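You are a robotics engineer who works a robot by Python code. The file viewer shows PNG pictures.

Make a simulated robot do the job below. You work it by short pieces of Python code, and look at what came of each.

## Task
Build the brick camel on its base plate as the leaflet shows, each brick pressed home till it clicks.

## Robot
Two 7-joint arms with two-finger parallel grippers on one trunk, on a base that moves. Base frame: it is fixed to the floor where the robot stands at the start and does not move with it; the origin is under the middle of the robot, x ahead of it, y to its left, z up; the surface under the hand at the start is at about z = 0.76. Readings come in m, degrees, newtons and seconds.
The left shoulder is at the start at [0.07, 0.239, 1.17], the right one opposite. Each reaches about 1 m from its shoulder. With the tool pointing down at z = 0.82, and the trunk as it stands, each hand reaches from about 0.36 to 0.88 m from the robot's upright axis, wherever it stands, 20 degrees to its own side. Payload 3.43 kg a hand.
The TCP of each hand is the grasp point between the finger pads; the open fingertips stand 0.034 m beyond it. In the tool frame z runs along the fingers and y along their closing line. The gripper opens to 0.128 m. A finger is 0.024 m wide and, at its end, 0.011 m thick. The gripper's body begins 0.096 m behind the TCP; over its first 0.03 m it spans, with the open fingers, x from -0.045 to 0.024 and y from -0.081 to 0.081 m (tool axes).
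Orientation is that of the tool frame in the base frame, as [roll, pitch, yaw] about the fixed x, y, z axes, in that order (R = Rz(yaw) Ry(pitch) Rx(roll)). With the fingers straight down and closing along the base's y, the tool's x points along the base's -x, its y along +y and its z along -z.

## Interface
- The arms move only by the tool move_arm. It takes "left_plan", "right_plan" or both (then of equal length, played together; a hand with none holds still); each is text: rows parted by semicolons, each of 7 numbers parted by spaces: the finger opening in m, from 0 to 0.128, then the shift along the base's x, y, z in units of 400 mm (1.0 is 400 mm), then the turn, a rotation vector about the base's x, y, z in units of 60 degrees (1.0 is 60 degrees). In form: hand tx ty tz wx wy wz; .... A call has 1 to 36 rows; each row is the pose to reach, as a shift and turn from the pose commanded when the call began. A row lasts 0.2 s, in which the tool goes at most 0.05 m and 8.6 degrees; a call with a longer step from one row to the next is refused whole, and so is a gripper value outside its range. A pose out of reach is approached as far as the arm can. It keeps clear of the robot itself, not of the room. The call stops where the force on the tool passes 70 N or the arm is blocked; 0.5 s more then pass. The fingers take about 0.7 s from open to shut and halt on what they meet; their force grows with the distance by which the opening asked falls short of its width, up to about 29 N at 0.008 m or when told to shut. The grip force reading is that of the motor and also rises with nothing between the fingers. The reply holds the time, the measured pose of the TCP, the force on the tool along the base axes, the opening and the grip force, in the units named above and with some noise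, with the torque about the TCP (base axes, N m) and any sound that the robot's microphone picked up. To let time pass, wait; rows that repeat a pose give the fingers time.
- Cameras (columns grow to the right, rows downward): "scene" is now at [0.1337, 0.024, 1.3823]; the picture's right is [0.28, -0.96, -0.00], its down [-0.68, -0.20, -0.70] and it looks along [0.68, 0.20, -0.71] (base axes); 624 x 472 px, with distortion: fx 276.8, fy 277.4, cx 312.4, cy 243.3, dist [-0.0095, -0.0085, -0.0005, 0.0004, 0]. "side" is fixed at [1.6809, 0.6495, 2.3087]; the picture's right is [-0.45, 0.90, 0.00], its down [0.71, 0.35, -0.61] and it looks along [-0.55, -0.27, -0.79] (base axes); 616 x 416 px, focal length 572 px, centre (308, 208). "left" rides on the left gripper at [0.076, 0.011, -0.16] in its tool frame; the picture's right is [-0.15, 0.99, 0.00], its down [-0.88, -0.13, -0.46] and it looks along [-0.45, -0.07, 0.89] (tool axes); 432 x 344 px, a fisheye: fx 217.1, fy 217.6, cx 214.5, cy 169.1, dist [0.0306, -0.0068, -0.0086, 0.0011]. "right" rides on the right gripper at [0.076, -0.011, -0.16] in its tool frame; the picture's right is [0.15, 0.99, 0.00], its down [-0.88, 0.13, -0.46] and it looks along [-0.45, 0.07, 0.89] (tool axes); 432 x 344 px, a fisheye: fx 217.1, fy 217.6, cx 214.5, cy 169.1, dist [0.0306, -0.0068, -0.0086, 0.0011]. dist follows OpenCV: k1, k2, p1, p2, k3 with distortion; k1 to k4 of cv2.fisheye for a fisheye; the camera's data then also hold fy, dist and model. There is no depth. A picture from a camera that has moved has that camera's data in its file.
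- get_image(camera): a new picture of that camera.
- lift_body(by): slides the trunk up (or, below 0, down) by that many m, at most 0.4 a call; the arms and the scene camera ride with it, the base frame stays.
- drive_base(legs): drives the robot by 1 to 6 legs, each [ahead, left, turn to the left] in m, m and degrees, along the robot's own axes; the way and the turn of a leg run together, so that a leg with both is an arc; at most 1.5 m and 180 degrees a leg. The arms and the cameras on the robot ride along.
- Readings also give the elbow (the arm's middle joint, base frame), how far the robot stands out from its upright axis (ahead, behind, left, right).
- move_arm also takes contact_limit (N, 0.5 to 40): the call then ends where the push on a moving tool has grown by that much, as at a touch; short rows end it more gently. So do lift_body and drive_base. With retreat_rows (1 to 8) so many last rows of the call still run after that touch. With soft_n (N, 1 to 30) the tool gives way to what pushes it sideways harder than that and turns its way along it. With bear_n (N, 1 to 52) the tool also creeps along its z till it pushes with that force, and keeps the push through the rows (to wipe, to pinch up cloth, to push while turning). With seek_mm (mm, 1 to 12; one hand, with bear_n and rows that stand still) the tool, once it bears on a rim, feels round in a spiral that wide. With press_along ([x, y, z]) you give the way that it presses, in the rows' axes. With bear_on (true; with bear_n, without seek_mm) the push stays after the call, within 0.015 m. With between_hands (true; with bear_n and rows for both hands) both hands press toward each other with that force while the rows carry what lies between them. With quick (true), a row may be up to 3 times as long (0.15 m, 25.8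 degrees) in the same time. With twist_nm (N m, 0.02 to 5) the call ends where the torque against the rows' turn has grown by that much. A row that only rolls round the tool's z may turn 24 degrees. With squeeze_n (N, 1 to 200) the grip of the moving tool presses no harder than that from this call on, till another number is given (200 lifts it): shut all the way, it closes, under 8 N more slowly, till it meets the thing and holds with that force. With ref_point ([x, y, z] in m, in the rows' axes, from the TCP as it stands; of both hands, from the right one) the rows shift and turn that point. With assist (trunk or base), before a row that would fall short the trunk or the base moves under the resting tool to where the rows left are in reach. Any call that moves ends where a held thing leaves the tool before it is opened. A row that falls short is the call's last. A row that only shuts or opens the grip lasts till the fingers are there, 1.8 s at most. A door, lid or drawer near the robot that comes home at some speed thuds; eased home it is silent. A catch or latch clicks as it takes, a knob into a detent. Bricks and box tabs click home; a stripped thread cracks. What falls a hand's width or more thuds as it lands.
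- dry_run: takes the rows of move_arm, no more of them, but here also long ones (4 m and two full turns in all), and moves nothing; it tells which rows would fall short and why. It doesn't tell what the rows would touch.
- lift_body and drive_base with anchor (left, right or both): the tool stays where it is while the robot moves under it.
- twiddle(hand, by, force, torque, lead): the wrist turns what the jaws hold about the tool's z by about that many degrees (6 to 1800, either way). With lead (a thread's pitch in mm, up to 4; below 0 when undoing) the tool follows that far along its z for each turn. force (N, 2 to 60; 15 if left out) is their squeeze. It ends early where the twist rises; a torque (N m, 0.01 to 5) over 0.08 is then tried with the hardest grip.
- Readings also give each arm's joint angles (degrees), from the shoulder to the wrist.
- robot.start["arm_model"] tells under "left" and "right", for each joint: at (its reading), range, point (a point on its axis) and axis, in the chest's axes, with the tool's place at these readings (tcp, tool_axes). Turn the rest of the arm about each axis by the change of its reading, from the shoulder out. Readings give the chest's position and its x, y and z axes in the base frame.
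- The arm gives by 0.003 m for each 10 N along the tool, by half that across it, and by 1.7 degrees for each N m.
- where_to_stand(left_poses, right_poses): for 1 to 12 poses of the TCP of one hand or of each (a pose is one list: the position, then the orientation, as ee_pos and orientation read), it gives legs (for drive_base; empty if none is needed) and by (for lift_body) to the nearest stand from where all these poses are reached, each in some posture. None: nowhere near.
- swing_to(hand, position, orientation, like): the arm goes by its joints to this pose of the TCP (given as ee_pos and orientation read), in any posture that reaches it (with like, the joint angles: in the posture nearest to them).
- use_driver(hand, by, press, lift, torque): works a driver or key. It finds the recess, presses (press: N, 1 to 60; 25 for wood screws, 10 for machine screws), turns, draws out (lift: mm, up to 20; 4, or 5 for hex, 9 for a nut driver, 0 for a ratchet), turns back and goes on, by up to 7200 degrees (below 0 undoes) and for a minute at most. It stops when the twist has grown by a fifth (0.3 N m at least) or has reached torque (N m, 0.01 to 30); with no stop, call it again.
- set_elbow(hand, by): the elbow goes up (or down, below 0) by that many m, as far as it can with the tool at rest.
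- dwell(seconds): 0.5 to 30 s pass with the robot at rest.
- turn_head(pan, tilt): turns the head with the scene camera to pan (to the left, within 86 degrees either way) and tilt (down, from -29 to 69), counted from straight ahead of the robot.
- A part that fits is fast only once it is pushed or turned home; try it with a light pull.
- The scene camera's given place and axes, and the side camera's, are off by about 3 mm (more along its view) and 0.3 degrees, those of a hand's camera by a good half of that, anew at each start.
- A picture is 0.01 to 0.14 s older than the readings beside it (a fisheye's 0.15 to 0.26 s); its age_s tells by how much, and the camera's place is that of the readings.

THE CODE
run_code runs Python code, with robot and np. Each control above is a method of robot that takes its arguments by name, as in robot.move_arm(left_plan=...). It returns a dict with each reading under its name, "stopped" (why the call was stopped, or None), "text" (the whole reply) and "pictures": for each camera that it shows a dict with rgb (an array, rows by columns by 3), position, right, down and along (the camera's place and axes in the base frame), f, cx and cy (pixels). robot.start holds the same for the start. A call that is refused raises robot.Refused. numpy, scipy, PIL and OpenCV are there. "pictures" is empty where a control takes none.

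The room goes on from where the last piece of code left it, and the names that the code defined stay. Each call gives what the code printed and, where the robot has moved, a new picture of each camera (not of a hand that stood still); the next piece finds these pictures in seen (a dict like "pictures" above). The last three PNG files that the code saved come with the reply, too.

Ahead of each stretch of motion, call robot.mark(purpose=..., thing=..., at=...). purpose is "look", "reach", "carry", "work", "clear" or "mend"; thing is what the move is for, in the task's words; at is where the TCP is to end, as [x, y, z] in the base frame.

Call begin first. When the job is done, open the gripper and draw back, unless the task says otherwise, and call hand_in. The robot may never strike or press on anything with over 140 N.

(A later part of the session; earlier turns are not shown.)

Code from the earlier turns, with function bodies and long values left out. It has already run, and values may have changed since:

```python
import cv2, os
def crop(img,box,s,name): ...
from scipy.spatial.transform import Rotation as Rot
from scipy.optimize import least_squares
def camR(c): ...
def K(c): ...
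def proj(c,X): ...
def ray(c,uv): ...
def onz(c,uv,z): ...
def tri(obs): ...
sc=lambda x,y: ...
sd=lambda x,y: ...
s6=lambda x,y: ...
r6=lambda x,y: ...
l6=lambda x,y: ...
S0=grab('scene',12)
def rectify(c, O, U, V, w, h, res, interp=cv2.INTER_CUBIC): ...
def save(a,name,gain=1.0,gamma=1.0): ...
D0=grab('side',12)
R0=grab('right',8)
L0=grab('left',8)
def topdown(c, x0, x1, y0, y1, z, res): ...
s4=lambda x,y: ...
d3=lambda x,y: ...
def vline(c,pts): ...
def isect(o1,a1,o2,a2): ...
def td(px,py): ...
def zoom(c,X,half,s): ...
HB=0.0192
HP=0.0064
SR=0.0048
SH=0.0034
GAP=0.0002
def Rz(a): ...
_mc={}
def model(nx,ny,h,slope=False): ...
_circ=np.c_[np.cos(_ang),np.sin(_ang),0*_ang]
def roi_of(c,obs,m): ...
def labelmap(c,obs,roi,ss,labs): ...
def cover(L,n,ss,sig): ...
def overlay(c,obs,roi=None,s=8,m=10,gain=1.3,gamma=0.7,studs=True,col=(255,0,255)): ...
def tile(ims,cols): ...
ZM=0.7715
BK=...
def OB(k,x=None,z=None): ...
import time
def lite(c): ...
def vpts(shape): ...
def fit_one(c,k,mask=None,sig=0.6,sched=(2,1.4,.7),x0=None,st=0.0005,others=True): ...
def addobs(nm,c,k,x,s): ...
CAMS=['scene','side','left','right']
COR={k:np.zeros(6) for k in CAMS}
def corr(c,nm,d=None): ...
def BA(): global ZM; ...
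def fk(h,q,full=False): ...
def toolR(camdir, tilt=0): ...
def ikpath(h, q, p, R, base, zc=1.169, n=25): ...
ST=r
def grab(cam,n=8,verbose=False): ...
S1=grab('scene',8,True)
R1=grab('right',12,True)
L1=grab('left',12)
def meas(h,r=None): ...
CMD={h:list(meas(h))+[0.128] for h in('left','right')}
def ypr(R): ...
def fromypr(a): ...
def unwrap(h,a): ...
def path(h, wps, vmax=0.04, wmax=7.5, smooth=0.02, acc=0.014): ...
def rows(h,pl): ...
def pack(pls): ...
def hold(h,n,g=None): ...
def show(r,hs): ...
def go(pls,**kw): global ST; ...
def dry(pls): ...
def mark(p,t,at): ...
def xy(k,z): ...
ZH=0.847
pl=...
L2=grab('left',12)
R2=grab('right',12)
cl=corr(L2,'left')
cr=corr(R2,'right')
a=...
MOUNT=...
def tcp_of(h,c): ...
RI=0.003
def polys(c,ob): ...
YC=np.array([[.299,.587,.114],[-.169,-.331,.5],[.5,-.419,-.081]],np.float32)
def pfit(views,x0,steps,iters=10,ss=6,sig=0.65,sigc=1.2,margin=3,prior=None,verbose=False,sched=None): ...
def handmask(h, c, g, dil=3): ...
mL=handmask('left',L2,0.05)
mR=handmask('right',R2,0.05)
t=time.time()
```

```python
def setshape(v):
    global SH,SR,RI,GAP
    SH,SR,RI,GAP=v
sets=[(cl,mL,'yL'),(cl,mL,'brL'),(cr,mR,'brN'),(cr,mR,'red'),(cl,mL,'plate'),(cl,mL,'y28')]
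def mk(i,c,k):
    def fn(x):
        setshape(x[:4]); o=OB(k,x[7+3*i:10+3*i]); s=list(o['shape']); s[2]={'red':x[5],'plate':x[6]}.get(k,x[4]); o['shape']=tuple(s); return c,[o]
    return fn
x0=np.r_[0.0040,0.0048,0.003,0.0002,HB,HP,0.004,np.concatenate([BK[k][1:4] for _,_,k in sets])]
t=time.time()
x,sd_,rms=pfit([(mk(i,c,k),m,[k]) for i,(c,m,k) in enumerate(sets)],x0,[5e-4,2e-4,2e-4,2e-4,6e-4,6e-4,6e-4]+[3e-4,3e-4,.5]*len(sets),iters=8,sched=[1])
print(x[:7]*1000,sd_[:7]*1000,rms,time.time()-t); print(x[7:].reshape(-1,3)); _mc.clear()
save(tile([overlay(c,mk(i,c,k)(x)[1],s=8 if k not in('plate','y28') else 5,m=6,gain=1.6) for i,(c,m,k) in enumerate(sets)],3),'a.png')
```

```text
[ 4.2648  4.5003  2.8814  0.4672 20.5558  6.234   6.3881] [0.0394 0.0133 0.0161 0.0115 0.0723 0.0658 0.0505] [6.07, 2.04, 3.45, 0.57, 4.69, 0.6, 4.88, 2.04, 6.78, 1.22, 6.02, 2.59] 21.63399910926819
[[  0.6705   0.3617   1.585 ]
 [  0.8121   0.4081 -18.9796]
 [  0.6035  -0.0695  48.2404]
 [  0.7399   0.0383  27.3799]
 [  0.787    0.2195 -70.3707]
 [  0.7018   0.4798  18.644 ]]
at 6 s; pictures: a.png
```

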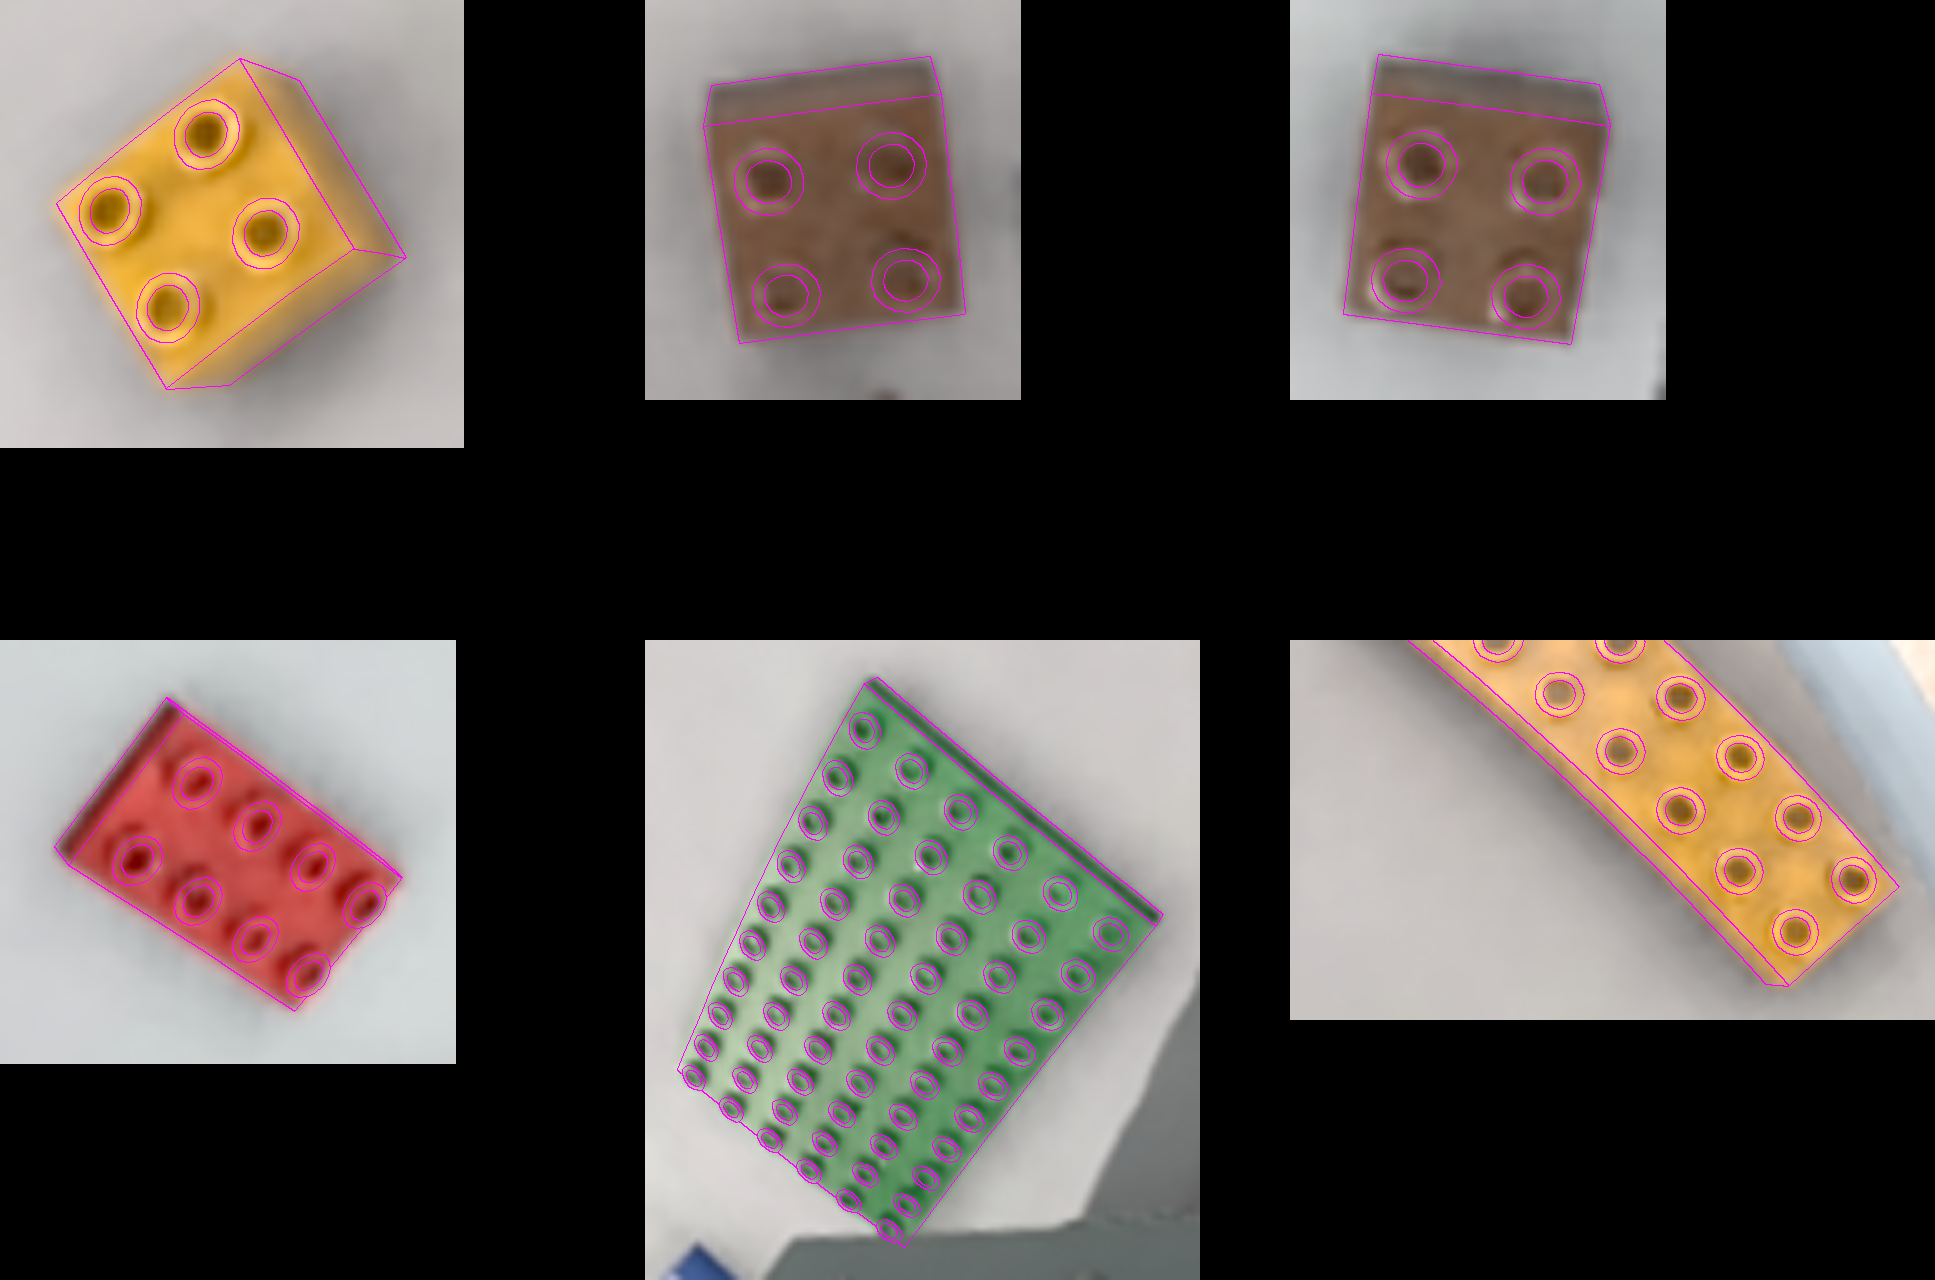

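```python
setshape([0.0044,0.0046,0.0029,0.0004]); _mc.clear()
for i,(c,m,k) in enumerate(sets): BK[k][1:4]=list(x[7+3*i:10+3*i])
VW=[]; YAW={k:[] for k in BK}
def addview(nm,c,ks,g=None,s=0.2,sched=(1.2,.6),quiet=False):
    cc=corr(c,nm); m=handmask(nm,c,g) if g is not None else None; ob=[]; res=[]
    for k in ks:
        o=OB(k); dist=np.linalg.norm(o['p']-cc['position']); st=0.3*dist/c['f']
        oth=[OB(j) for j in BK if j!=k and j in LOOSE and np.hypot(BK[j][1]-BK[k][1],BK[j][2]-BK[k][2])<0.07]
        x,sd_,rms=pfit([(lambda x:(cc,sorted(oth+[OB(k,x)],key=lambda o:-np.linalg.norm(o['p']-cc['position']))),m,[k])],BK[k][1:4],[st,st,np.degrees(st/(0.008*o['shape'][0]))],sched=list(sched),margin=2 if dist>0.4 else 3)
        o=OB(k,x); l=vpts(o['shape']); uv=proj(cc,l@o['R'].T+o['p']); ok=np.ones(len(uv),bool)
        if m is not None: ok=np.array([0<=u<431 and 0<=v<343 and m[int(v),int(u)] for u,v in uv])
        if ok.any(): ob.append((k,l[ok],uv[ok],s))
        YAW[k].append((x[2],sd_[2])); res.append(o)
        if not quiet: print(nm,k,((x-BK[k][1:4])*[1000,1000,1]).round(2),rms)
    VW.append(dict(nm=nm,c=lite(c),ob=ob)); return res
LOOSE=set(BK)
def BA(sp=0.0004,sr=0.0006,verbose=True):
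    global ZM
    ks=sorted({o[0] for v in VW for o in v['ob']}); pri={'scene':[.003,.003,.006]+[.0052]*3,'side':[.003,.003,.006]+[.0052]*3,'left':[.0017,.0017,.003]+[.003]*3,'right':[.0017,.0017,.003]+[.003]*3}
    nb=25+3*len(ks); x0=np.r_[np.concatenate([COR[k] for k in CAMS]),ZM,np.concatenate([BK[k][1:4] for k in ks]),np.zeros(6*len(VW))]
    def f(x):
        r=[x[6*i:6*i+6]/pri[k] for i,k in enumerate(CAMS)]
        for n,v in enumerate(VW):
            i=CAMS.index(v['nm']); e=x[nb+6*n:nb+6*n+6]; r.append(e/([sp]*3+[sr]*3)); cc=corr(v['c'],v['nm'],x[6*i:6*i+6]+e)
            X=[];Uv=[];S=[]
            for k,l,uv,s in v['ob']:
                j=25+3*ks.index(k); X.append(l@Rz(x[j+2]).T+[x[j],x[j+1],x[24]]); Uv.append(uv); S+=[s]*len(l)
            r.append(((proj(cc,np.vstack(X))-np.vstack(Uv))/np.array(S)[:,None]).ravel())
        r.append((x[27:nb:3]-x0[27:nb:3])/2)
        return np.concatenate(r)
    s=least_squares(f,x0,x_scale='jac',loss='soft_l1',f_scale=2); x=s.x; sd_=np.sqrt(np.diag(np.linalg.inv(s.jac.T@s.jac)))
    for i,k in enumerate(CAMS): COR[k]=x[6*i:6*i+6]; print(k,(COR[k][:3]*1000).round(2),np.degrees(COR[k][3:]).round(2),(sd_[6*i:6*i+3]*1000).round(2))
    ZM=x[24]; print('ZM',ZM,sd_[24],'rms',np.sqrt(np.mean(s.fun**2)),'cost',s.cost)
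    for j,k in enumerate(ks):
        BK[k][1:4]=list(x[25+3*j:28+3*j])
        if k not in('plate','y28') and YAW[k]: y=np.array(YAW[k]); BK[k][3]=float(np.average(y[:,0],weights=1/(y[:,1]**2+0.02)))
        if verbose: print(k,np.array(BK[k][1:4]),(sd_[25+3*j:27+3*j]*1000).round(2))
    if verbose:
        for n,v in enumerate(VW): e=x[nb+6*n:nb+6*n+6]; print(v['nm'],(e[:3]*1000).round(2),np.degrees(e[3:]).round(3))
addview('side',D0,list(BK),s=0.25,quiet=True)
addview('scene',S0,['plate','y28','yL','y23','yF','blue','red','slR','plB','brN'],s=0.25,quiet=True)
addview('scene',S1,list(BK),s=0.25,quiet=True)
addview('right',R0,['brN','red','y23','yL','y28'],0.128,quiet=True); addview('left',L0,['brN','y23','yL'],0.128,quiet=True)
addview('right',R1,['plate','brN','red','y23','yL','y28','yF'],0.128,quiet=True); addview('left',L1,['plate','y23','yL','y28','brL','slL','red','blue'],0.128,quiet=True)
addview('left',L2,['plate','yL','y28','brL','slL','red'],0.05); addview('right',R2,['plate','brN','red','blue'],0.05)
BA()
```

```text
left plate [-0.   -0.51  0.05] [5.86, 1.15]
left yL [-0.42 -0.45  0.16] [6.0, 2.1]
left y28 [-0.09  0.29 -0.05] [6.16, 2.7]
left brL [ 0.3  -0.11  0.12] [3.33, 0.58]
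left slL [ 0.86 -0.43  0.42] [3.33, 0.59]
left red [-2.25 -4.   -0.34] [6.54, 1.37]
right plate [2.18 4.9  0.27] [4.59, 0.87]
right brN [ 0.34 -0.21 -0.06] [4.61, 0.61]
right red [-0.1   0.07 -0.07] [4.68, 2.05]
right blue [ 4.82  2.08 -0.45] [3.66, 0.57]
scene [ 1.8   1.77 -8.4 ] [0.15 0.31 0.15] [1.57 1.77 1.59]
side [0.09 0.21 1.94] [ 0.   -0.08 -0.03] [2.7  2.71 2.77]
left [-1.27  0.63 -0.34] [-0.05 -0.19  0.07] [0.89 1.1  1.8 ]
right [1.29 1.13 2.63] [ 0.15 -0.06  0.28] [0.96 1.07 1.7 ]
ZM 0.7692468595059934 0.0018630981696648849 rms 0.5824402509278469 cost 42.250038926896536
blue [0.844  0.0479 7.8383] [0.98 1.01]
brL [  0.8133   0.4086 -18.8616] [0.92 0.91]
brN [ 0.6041 -0.0699 47.9915] [0.8  0.88]
plB [ 0.9404 -0.06   28.869 ] [1.18 1.15]
plate [  0.7879   0.2206 -70.3245] [0.84 0.87]
red [ 0.7388  0.0366 27.1868] [0.85 0.88]
slL [ 0.8662  0.3905 15.1638] [0.95 0.94]
slR [   0.8875   -0.0849 -107.7922] [1.16 1.17]
y23 [ 0.568   0.365  16.1092] [0.86 0.82]
y28 [ 0.703   0.4799 18.6985] [0.92 0.88]
yF [  0.9113   0.2025 -24.658 ] [1.05 1.01]
yL [0.6716 0.3623 1.6603] [0.86 0.84]
yR [ 0.885  -0.0339 -7.8096] [1.16 1.13]
side [0.   0.   0.01] [ 0.    -0.001 -0.   ]
scene [ 0.05 -0.02 -0.19] [ 0.    -0.009 -0.001]
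scene [-0.02  0.05  0.16] [0.002 0.012 0.003]
right [ 0.28 -0.16 -0.38] [-0.008 -0.052 -0.003]
left [ 0.36  0.13 -0.1 ] [ 0.007 -0.017 -0.016]
right [-0.13  0.44 -0.29] [0.018 0.008 0.018]
left [-0.32  0.23 -0.08] [0.005 0.019 0.007]
left [-0.1  -0.34  0.18] [-0.014 -0.009  0.012]
right [-0.08 -0.18  1.18] [-0.005  0.034 -0.006]
at 6 s; pictures: none, as the robot has not moved
```

```python
def look(h,n=10):
    c=grab(h,n); p,R=tcp_of(h,c); g=ST[h+'_opening']
    return dict(h=h,c=c,cc=corr(c,h),p=p,R=R,m=handmask(h,c,g),g=g)
def fit_loose(v,k,z=None,sched=(1.5,.7)):
    cc=v['cc']; oth=[OB(j) for j in LOOSE if j!=k and np.hypot(BK[j][1]-BK[k][1],BK[j][2]-BK[k][2])<0.07]
    x,sd_,rms=pfit([(lambda x:(cc,sorted(oth+[OB(k,x,z)],key=lambda o:-np.linalg.norm(o['p']-cc['position']))),v['m'],[k])],BK[k][1:4],[3e-4,3e-4,np.degrees(3e-4/(0.008*BK[k][0][0]))],sched=list(sched))
    print('fit',k,((x-BK[k][1:4])*[1000,1000,1]).round(2),rms); return x
def near(a,b,per): return a+np.round((b-a)/per)*per
def grasp_plan(h,k,v,tip=0.007,off=0.0,g=0.046,tilt=0):
    x=fit_loose(v,k); cur=unwrap(h,ypr(CMD[h][1])); act=unwrap(h,ypr(v['R']))
    cd=near(x[2],act[0],90); R=toolR(cd,tilt)
    tipp=np.array([x[0],x[1],ZM+tip])+Rz(cd)@[off,0,0]; tcp=tipp-0.034*R[:,2]
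    tgt=CMD[h][0]+(tcp-v['p']); tgt[2]=tcp[2]
    print('shift',(tgt-CMD[h][0])*1000,'turn',cd-act[0]); a=(cur[0]+cd-act[0],tilt,0)
    mid=tgt-R[:,2]*min(0.025,0.7*np.linalg.norm(tgt-CMD[h][0]))
    return path(h,[(mid,a,g),(tgt,a,g)],vmax=0.02,smooth=0.006),tgt,x
v=look('left'); pl,tgt,xg=grasp_plan('left','brL',v)
mark('reach','brown 2x2 brick (hind foot)',tgt)
r=go({'left':pl+[(pl[-1][0],pl[-1][1],0.0)]})
```

```text
fit brL [ 0.17  0.04 -0.07] [3.42, 0.54]
shift [  1.2192   2.4446 -36.7531] turn -0.3320686163266089
left p [0.813  0.4084 0.811 ] ypr [161.   -0.1  -0.2] err mm [-0.  -2.3  0.8] F [-0.3, 0.3, 0.0] T [-0.02, 0.0, -0.01] open 0.0306 grip 29.5 
   q [76.3, 29.5, -86.6, 86.5, -101.9, 86.0, -148.8] elbow uvz [0.639 0.576 1.08 ]
t 7.8 stopped None chest z 1.1697 ["left joints allow a turn about the tool's z of: [20.0, -330.0]"]
at 8 s; pictures: scene, left, side
```

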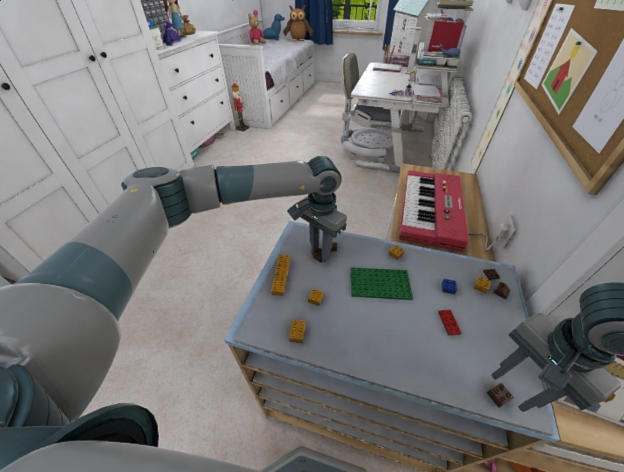

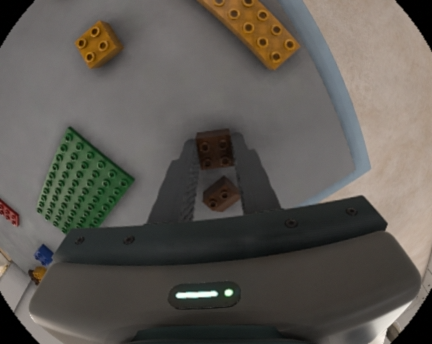

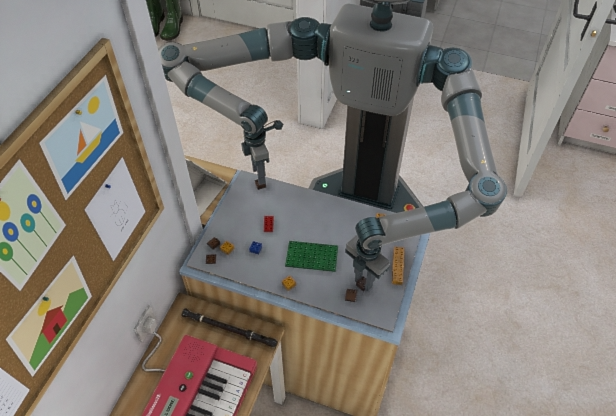

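```python
LOOSE.discard('brL')
v=look('left'); print((v['p']-CMD['left'][0])*1000)
def fit_held_on_mat(v,k,x0):
    m=handmask(v['h'],v['c'],0.032,dil=1); cc=v['cc']
    x,sd_,rms=pfit([(lambda x:(cc,[OB(k,x)]),m,[k])],x0,[3e-4,3e-4,np.degrees(3e-4/(0.008*BK[k][0][0]))],sched=[1.5,.7])
    o=OB(k,x); t=(o['p']-v['p'])@v['R']; Rr=v['R'].T@o['R']
    print('moved',((x-x0)*[1000,1000,1]).round(2),'in tool',t*1000,'rel yaw',np.degrees(np.arctan2(Rr[1,0],Rr[0,0])),rms)
    return o,t,Rr,m
o,t,Rr,m=fit_held_on_mat(v,'brL',xg)
HELD={'left':dict(k='brL',t=t,R=Rr)}
roi=(165,110,270,200); a=overlay(v['cc'],[o],roi=roi,s=8,gain=2); b=overlay(v['cc'],[],roi=roi,s=8,gain=2)
b2=b*(0.7+0.3*cv2.resize(m[roi[1]:roi[3],roi[0]:roi[2]].astype(np.float32),None,fx=8,fy=8,interpolation=cv2.INTER_NEAREST)[...,None])
save(tile([a,b2],2),'a.png')
addview('left',v['c'],['plate','yL','y28','slL','red'],0.031); BA(sp=0.0006)
```

```text
[ 0.0423 -1.8534 -1.0258]
moved [-0.85  0.    0.04] in tool [ 0.2788 -0.5563 39.9733] rel yaw 179.79194579339892 [4.65, 1.22]
left plate [ 0.12  2.04 -0.04] [7.1, 1.35]
left yL [ 0.96  1.36 -0.34] [6.04, 2.2]
left y28 [ 0.49  0.7  -0.18] [5.68, 2.61]
left slL [-0.76  0.94 -0.26] [4.02, 0.77]
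left red [-0.12  3.17  0.03] [7.55, 1.67]
scene [ 1.48  1.74 -8.  ] [0.16 0.28 0.12] [1.65 1.81 1.7 ]
side [-0.02  0.29  2.26] [ 0.01 -0.09 -0.06] [2.7  2.72 2.8 ]
left [-1.54  1.05 -0.39] [-0.09 -0.22  0.04] [0.95 1.15 1.85]
right [1.37 0.92 2.94] [ 0.14 -0.06  0.25] [1.04 1.12 1.77]
ZM 0.7688502868026883 0.0018924446484289018 rms 0.5608179695598636 cost 42.796677339959736
blue [0.844  0.048  7.8383] [1.07 1.09]
brL [  0.8135   0.4085 -18.8616] [1.03 1.01]
brN [ 0.604  -0.0697 47.9915] [0.91 0.97]
plB [ 0.9403 -0.0601 28.869 ] [1.26 1.23]
plate [  0.7881   0.2207 -70.3643] [0.93 0.96]
red [ 0.7388  0.0367 27.1886] [0.95 0.97]
slL [ 0.8663  0.3904 15.0535] [1.04 1.02]
slR [   0.8875   -0.0849 -107.7922] [1.23 1.25]
y23 [ 0.5682  0.3652 16.1092] [0.97 0.92]
y28 [ 0.7033  0.48   18.6667] [1.04 0.98]
yF [  0.9114   0.2024 -24.658 ] [1.13 1.09]
yL [0.6719 0.3623 1.5326] [0.97 0.93]
yR [ 0.885  -0.0339 -7.8096] [1.23 1.21]
side [-0.    0.01  0.02] [ 0.    -0.001 -0.001]
scene [ 0.03 -0.   -0.39] [ 0.001 -0.005 -0.002]
scene [0.02 0.07 0.31] [0.001 0.009 0.003]
right [ 0.46 -0.2  -0.59] [-0.004 -0.034 -0.004]
left [ 0.57  0.07 -0.06] [ 0.001 -0.012 -0.017]
right [-0.23  0.69 -0.32] [0.013 0.009 0.018]
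left [-0.27  0.3   0.05] [ 0.001  0.01  -0.003]
left [ 0.12 -0.6   0.63] [-0.009 -0.003  0.003]
right [-0.04 -0.3   1.56] [-0.003  0.021 -0.006]
left [-0.62  0.32 -0.62] [ 0.003 -0.002  0.019]
at 8 s; pictures: a.png
```

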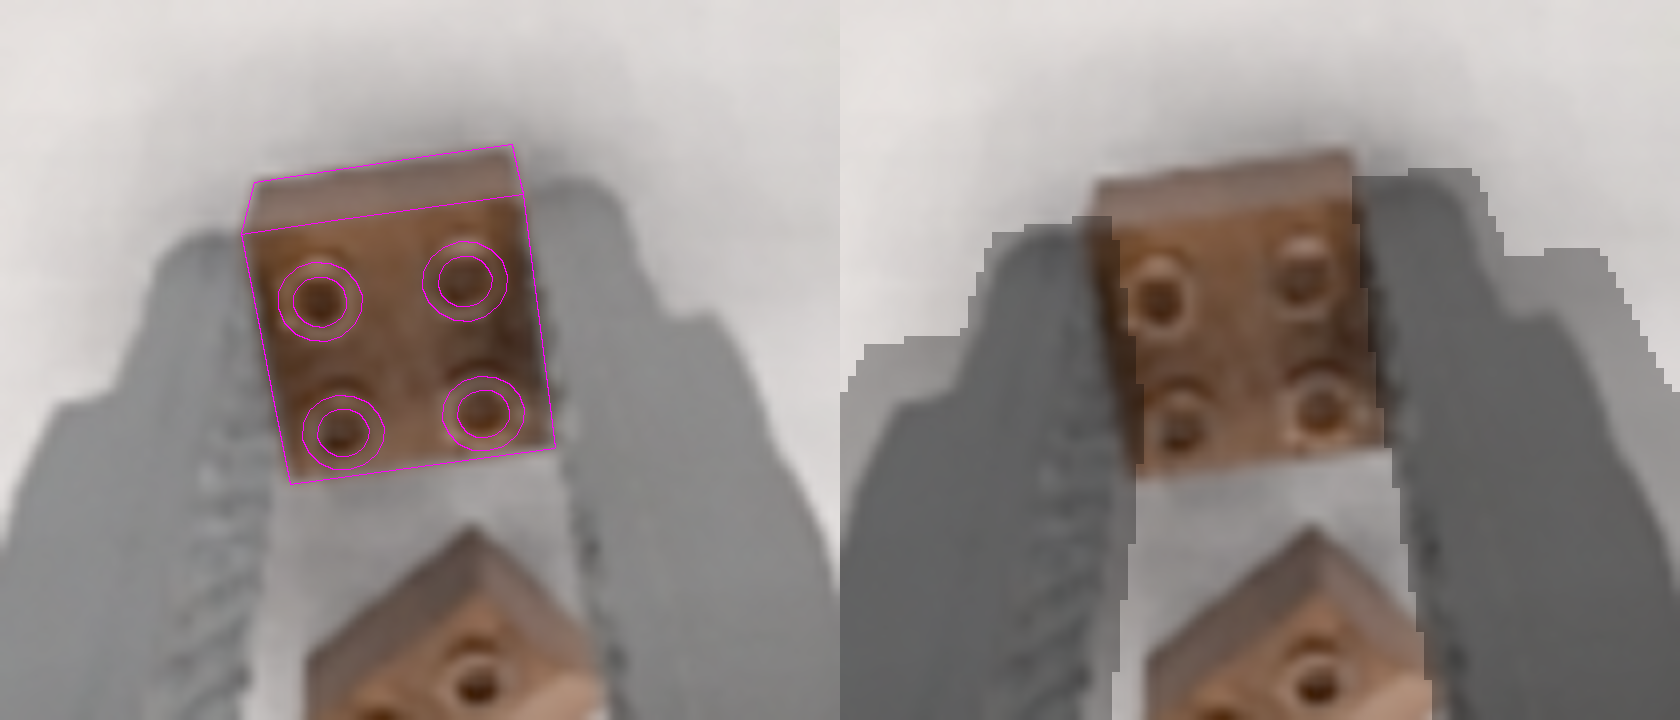

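```python
def PL(x=None,z=None):
    return OB('plate',x,z)
# place: local x (m) along the plate toward the head, bottom height above the mat, yaw relative to the plate
SITE={'brL':(-0.048,HP,0),'brN':(0.048,HP,0),'yL':(-0.048,HP+HB,0),'yR':(0.048,HP+HB,0),'y28':(0,HP+2*HB,0),'red':(-0.016,HP+3*HB,0),
'slL':(-0.032,2*HP+3*HB,180),'slR':(0,2*HP+3*HB,0),'yF':(0.048,HP+3*HB,0),'blue':(0.048,HP+4*HB,0),'y23':(0.056,HP+5*HB,0),'plB':(0.048,HP+6*HB,0)}
BUILT=[]
def site(k,pl=None):
    pl=pl or PL(); s=SITE[k]; return dict(name=k,shape=BK[k][0],p=pl['p']+pl['R']@[s[0],0,s[1]],R=pl['R']@Rz(s[2]))
def place_pose(h,up,tilt=0):
    H=HELD[h]; o=site(H['k']); cd=BK['plate'][3]+(0 if h=='left' else 180); R=toolR(cd,tilt)
    return o['p']+[0,0,up]-R@H['t'],(cd,tilt,0)
def resync(h,ps,w=0.6):
    d=(np.mean(ps,0)-CMD[h][0])*w; CMD[h][0]=CMD[h][0]+d; print('resync',d*1000)
CMD['left'][0]=CMD['left'][0]+np.array([0,-0.0019,-0.0003]); HELD['left']['t'][2]=CMD['left'][0][2]-ZM
p,a=place_pose('left',0.015); c0=CMD['left'][0]
pl=path('left',[(c0+[0,0,0.035],None,None),((c0+p)/2+[0,0,0.05],(225,0,0),None),(p+[0,0,0.025],a,None),(p,a,None)],wmax=8)
dry({'left':pl})
mark('carry','brown 2x2 brick (hind foot)',p)
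r=go({'left':pl})
```

```text
{'left': 20} every row is in reach
left p [0.7714 0.2657 0.8314] ypr [289.4   0.1   0.1] err mm [ 0.1 -0.2  0.1] F [-0.4, 0.3, 0.0] T [0.02, -0.02, 0.0] open 0.0306 grip 28.8 
   q [72.3, 17.1, -79.7, 92.3, -107.0, 95.4, -4.5] elbow uvz [0.663 0.488 1.046]
t 12.3 stopped None chest z 1.1699 ["left joints allow a turn about the tool's z of: [170.0, -180.0]"]
at 12 s; pictures: scene, left, side
```

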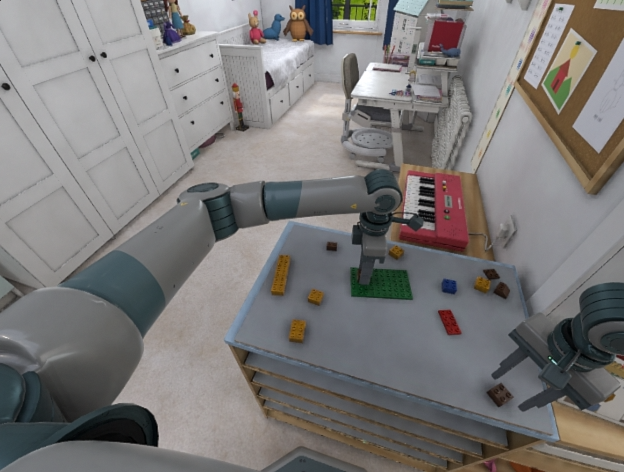

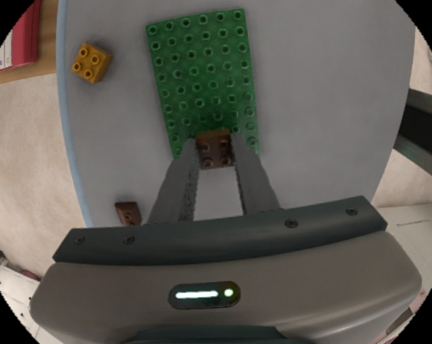

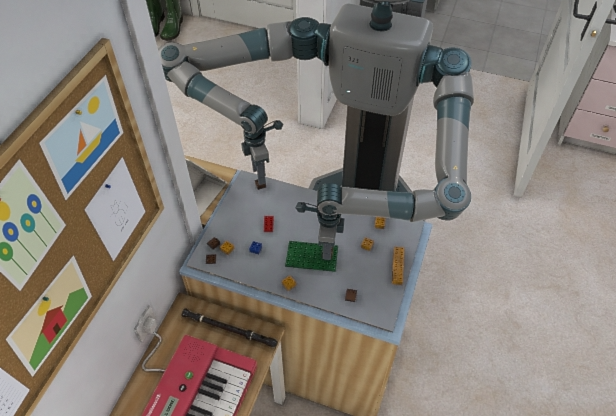

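```python
def held_ob(v,d=None):
    H=HELD[v['h']]; d=np.zeros(5) if d is None else d
    Rr=Rot.from_rotvec([0,np.radians(d[4]),np.radians(d[3])]).as_matrix()@H['R']
    return dict(name=H['k'],shape=BK[H['k']][0],p=v['p']+v['R']@(H['t']+d[:3]),R=v['R']@Rr)
def model_obs(x):
    pl=PL([x[0],x[1],x[3]],x[2]); return [pl]+[site(k,pl) for k in BUILT]
def order(obs,c): return sorted(obs,key=lambda o:(round(o['p'][2],4),-np.linalg.norm(o['p']-c['position'])))
def fit_model(v,held=True,sched=(1.5,.7),focus=None,zprior=0.002):
    cc=v['cc']; ho=[held_ob(v)] if held else []; m=handmask(v['h'],v['c'],v['g']+0.001,dil=2)
    x0=np.r_[BK['plate'][1:3],ZM,BK['plate'][3]]
    x,sd_,rms=pfit([(lambda x:(cc,order(model_obs(x),cc)+ho),m,focus or ['plate']+BUILT)],x0,[3e-4,3e-4,6e-4,.25],sched=list(sched),ss=4,prior=[.02,.02,zprior,5])
    print('plate',((x-x0)*[1000,1000,1000,1]).round(2),(sd_*[1000,1000,1000,1]).round(2),rms); return x
def fit_held(v,xm,zp=0.0003,pp=0.3):
    cc=v['cc']; m=handmask(v['h'],v['c'],0.032,dil=1); bg=order(model_obs(xm),cc); k=HELD[v['h']]['k']
    d,sd_,rms=pfit([(lambda d:(cc,bg+[held_ob(v,d)]),m,[k])],np.zeros(5),[3e-4,3e-4,6e-4,np.degrees(3e-4/(0.008*BK[k][0][0])),1.5],sched=[.7],prior=[.003,.001,zp*.1,1,pp*.1],margin=2)
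    print('held',(d*[1000,1000,1000,1,1]).round(2),(sd_*[1000,1000,1000,1,1]).round(2),rms); return d
def align(h,show_=True,**kw):
    v=look(h); print('cam tcp - cmd',((v['p']-CMD[h][0])*1000).round(2),'ypr',unwrap(h,ypr(v['R'])).round(2))
    xm=fit_model(v,**kw); d=fit_held(v,xm); ho=held_ob(v,d); obs=model_obs(xm); tg=site(HELD[h]['k'],obs[0])
    dp=tg['p']-ho['p']; ya=lambda R:np.degrees(np.arctan2(R[1,0],R[0,0])); dy=(ya(tg['R'])-ya(ho['R'])+45)%90-45
    print('to go (plate axes) mm',(dp@obs[0]['R']*1000).round(2),'yaw',round(dy,2),'tool yaw off',round((xm[3]-ypr(v['R'])[0]+45)%90-45,2))
    if show_:
        al=order(obs,v['cc'])+[ho]; roi=roi_of(v['cc'],al,6); s=max(3,min(8,int(1000/(roi[3]-roi[1]))))
        save(tile([overlay(v['cc'],al,roi=roi,s=s,gain=1.9),overlay(v['cc'],[],roi=roi,s=s,gain=1.9)],2),'a.png')
    return dict(v=v,xm=xm,d=d,dp=dp,dy=dy,ho=ho)
A=align('left')
```

```text
cam tcp - cmd [ 0.07 -0.35 -0.78] ypr [289.32  -0.03   0.  ]
plate [ 1.7  -1.01 -1.7  -0.14] [0.01 0.01 0.04 0.01] [6.48, 1.49]
held [-0.62 -0.47  0.    0.16  0.01] [0.03 0.04 0.03 0.13 0.03] [6.15, 1.72]
to go (plate axes) mm [  1.76   0.96 -15.91] yaw 0.13 tool yaw off 0.18
at 12 s; pictures: a.png
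```

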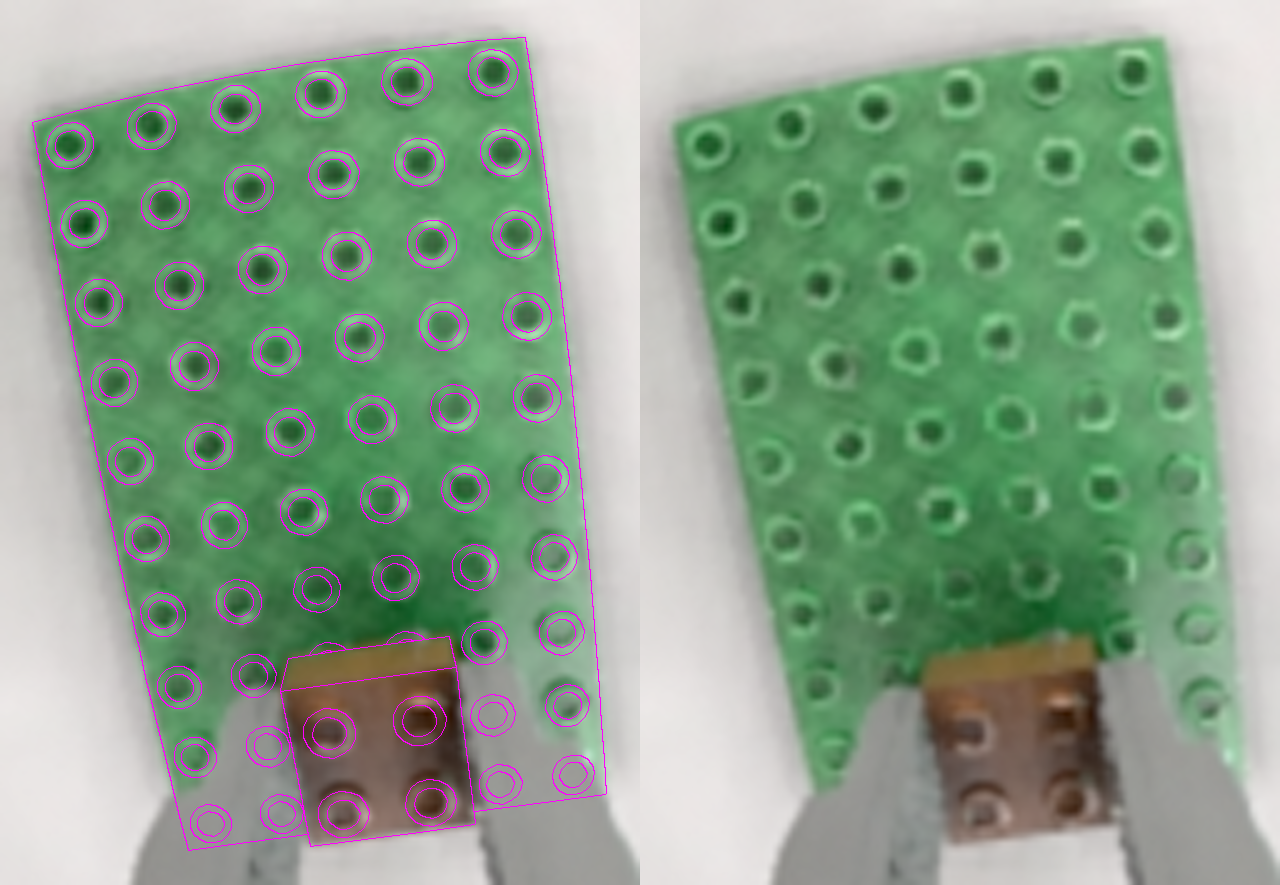

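```python
vg=v; vg['cc']=corr(vg['c'],'left'); xm0=fit_model(vg,held=False)
o,t,Rr,m=(lambda: (None,)*4)()
print('brick z in tool from the plate in the grasp picture',vg['p'][2]-xm0[2])
HELD['left']['t'][2]=vg['p'][2]-xm0[2]
A=align('left',show_=False)
h='left'; c0=CMD[h][0]; a=unwrap(h,ypr(CMD[h][1]))+[0.15,0,0]; dp=A['dp']
p1=c0+[dp[0],dp[1],dp[2]+0.008]; p2=c0+dp+[0,0,-0.002]
pl=[(p1,fromypr(a),0.0)]+[(p1+(p2-p1)*s,fromypr(a),0.0) for s in np.linspace(0,1,7)[1:]]
SEAT=c0+dp; print('seat',SEAT)
mark('carry','brown 2x2 brick (hind foot)',SEAT)
r=go({h:pl},contact_limit=4)
```

```text
plate [ 0.26  0.22 -0.96 -0.04] [0.01 0.03 0.03 0.01] [7.05, 1.31]
brick z in tool from the plate in the grasp picture 0.04133455147432441
cam tcp - cmd [ 0.07 -0.35 -0.78] ypr [289.32  -0.03   0.  ]
plate [ 1.69 -1.   -1.72 -0.14] [0.01 0.01 0.04 0.01] [6.43, 1.48]
held [-0.74 -0.52 -0.01  0.18  0.01] [0.03 0.04 0.03 0.12 0.03] [6.08, 1.71]
to go (plate axes) mm [  1.88   0.91 -15.7 ] yaw 0.16 tool yaw off 0.18
seat [0.7728 0.2645 0.8156]
left p [0.772  0.2654 0.8201] ypr [289.9   0.2   0. ] err mm [-0.8  0.9  6.5] F [-0.3, -0.1, -0.9] T [-0.05, 0.05, -0.02] open 0.0306 grip 28.9 
   q [71.6, 16.8, -80.2, 91.3, -107.8, 94.5, -4.7] elbow uvz [0.664 0.485 1.041]
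t 14.4 stopped stopped in row 7 (left hand): the force on the tool changed by as much as was asked; the commanded pose now lies on the row's line, as far along as the tool got chest z 1.1698 ["left joints allow a turn about the tool's z of: [170.0, -190.0]", "stopped in row 7 (left hand): the force on the tool changed by as much as was asked; the commanded pose now lies on the row's line, as far along as the tool got"]
at 14 s; pictures: scene, left, side
```

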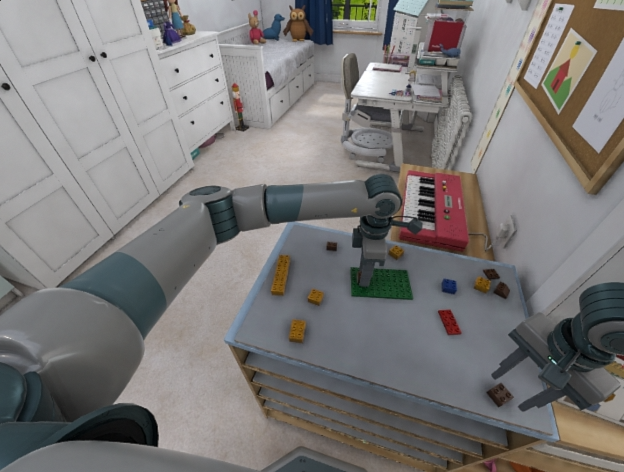

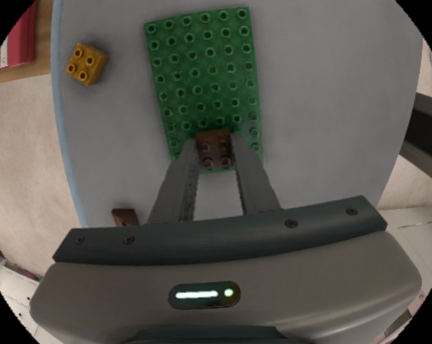

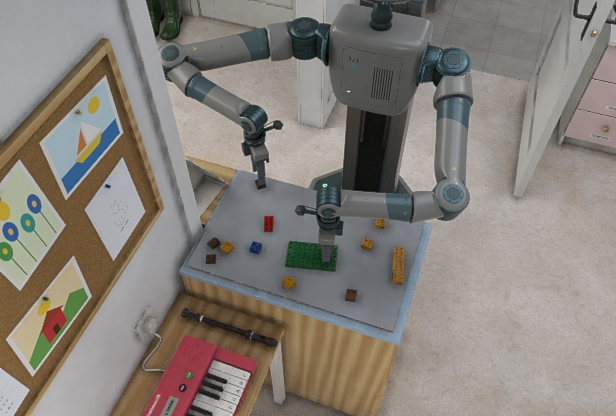

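```python
CMD['left'][0][2]=0.8198
A=align('left')
```

```text
cam tcp - cmd [ 0.92  0.69 -0.44] ypr [289.76   0.04   0.  ]
plate [ 2.41 -0.27  0.4  -0.22] [0.01 0.01 0.03 0.01] [6.67, 1.45]
held [-0.73 -0.59 -0.01  0.77  0.01] [0.05 0.05 0.03 0.2  0.03] [5.94, 1.55]
to go (plate axes) mm [ 0.29 -0.23 -2.38] yaw 0.22 tool yaw off -0.34
at 14 s; pictures: a.png
```

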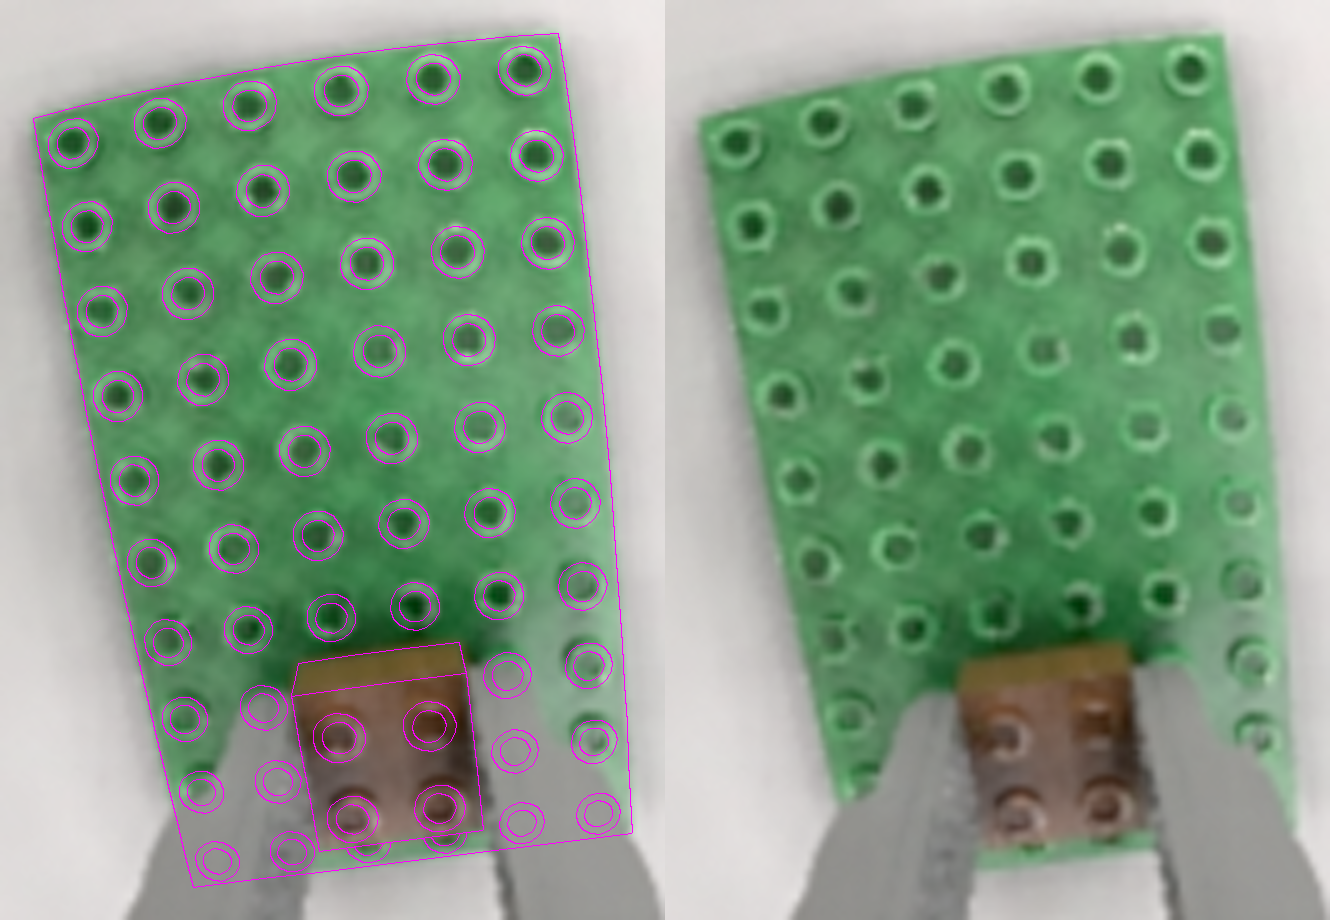

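```python
CMD['left'][0][2]=0.818
mark('work','brown 2x2 brick (hind foot)',SEAT)
r=go({'left':hold('left',5)},bear_n=22); print(r['text'])
```

```text
left p [0.773  0.2663 0.8171] ypr [289.9  -0.1  -0.1] err mm [ 0.2  1.8 -0.9] F [-3.1, 2.0, 21.1] T [0.07, 0.15, -0.07] open 0.0306 grip 28.5 
   q [71.2, 16.7, -80.4, 90.7, -108.1, 94.0, -5.1] elbow uvz [0.662 0.484 1.041]
t 15.5 stopped None chest z 1.1709 ["left joints allow a turn about the tool's z of: [170.0, -190.0]", 'heard: click']
clock: 15.5
left_ee_pos: [0.773, 0.2663, 0.8171]
left_orientation: [179.9, -0.1, -70.1]
left_contact_force: [-3.1, 2.0, 21.1]
left_mean force: [-1.04, 1.44, 12.62]
left_wrist_torque: [0.07, 0.15, -0.07]
left_opening: 0.0306
left_finger_force: 28.5
left_joint angles: [71.2, 16.7, -80.4, 90.7, -108.1, 94.0, -5.1]
left_elbow: [0.6009, 0.5581, 1.0407]
right_ee_pos: [0.602, -0.072, 0.847]
right_orientation: [179.8, 0.1, 137.6]
right_contact_force: [0.0, 0.0, 0.6]
right_mean force: [-0.02, -0.03, 0.0]
right_wrist_torque: [0.03, 0.01, 0.01]
right_opening: 0.0508
right_finger_force: 0.2
right_joint angles: [82.8, 63.7, -99.2, 139.3, -104.4, 82.2, -53.9]
right_elbow: [0.5345, -0.3984, 1.1391]
left joints allow a turn about the tool's z of: [170.0, -190.0]
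trunk travel left (down, up): [-0.65, 0.29]
robot x, y, heading: [0.1766, 0.1738, 7.0]
stands out: [0.674, 0.299, 0.402, 0.681]
chest position: [0.1762, 0.1719, 1.1709]
chest axes: [[0.9929, 0.1191, -0.0018], [-0.1191, 0.9929, 0.001], [0.0019, -0.0007, 1.0]]
head pan, tilt: [16.3, 45.0]
heard: click
at 16 s; pictures: scene, left, side
```

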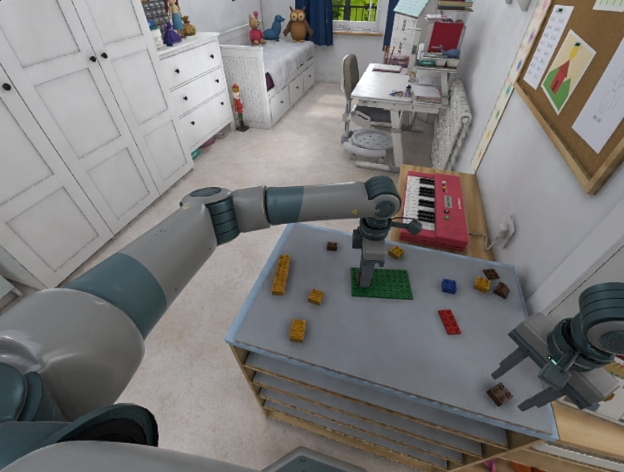

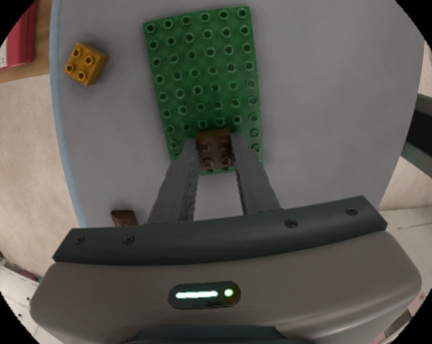

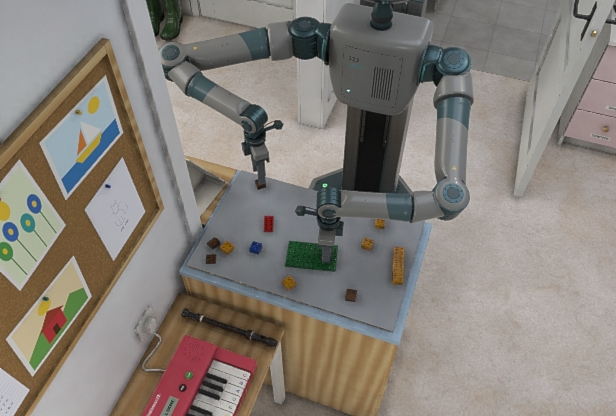

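```python
r=robot.dry_run(left_plan=rows('left',hold('left',1))); print({k:v for k,v in r.items() if k!='pictures'})
A=align('left')
```

```text
{'stopped': None, 'text': 'every row is in reach', 'every row is in reach': ''}
cam tcp - cmd [ 0.91 -0.36 -2.76] ypr [289.8  -0.2  -0. ]
plate [ 2.43 -1.52 -0.48 -0.13] [0.01 0.01 0.03 0.01] [6.7, 1.48]
held [-0.74 -0.6  -0.01  0.72  0.01] [0.05 0.06 0.03 0.21 0.03] [6.54, 1.68]
to go (plate axes) mm [ 0.32 -0.35  0.86] yaw 0.22 tool yaw off -0.29
at 16 s; pictures: scene, side, a.png
```

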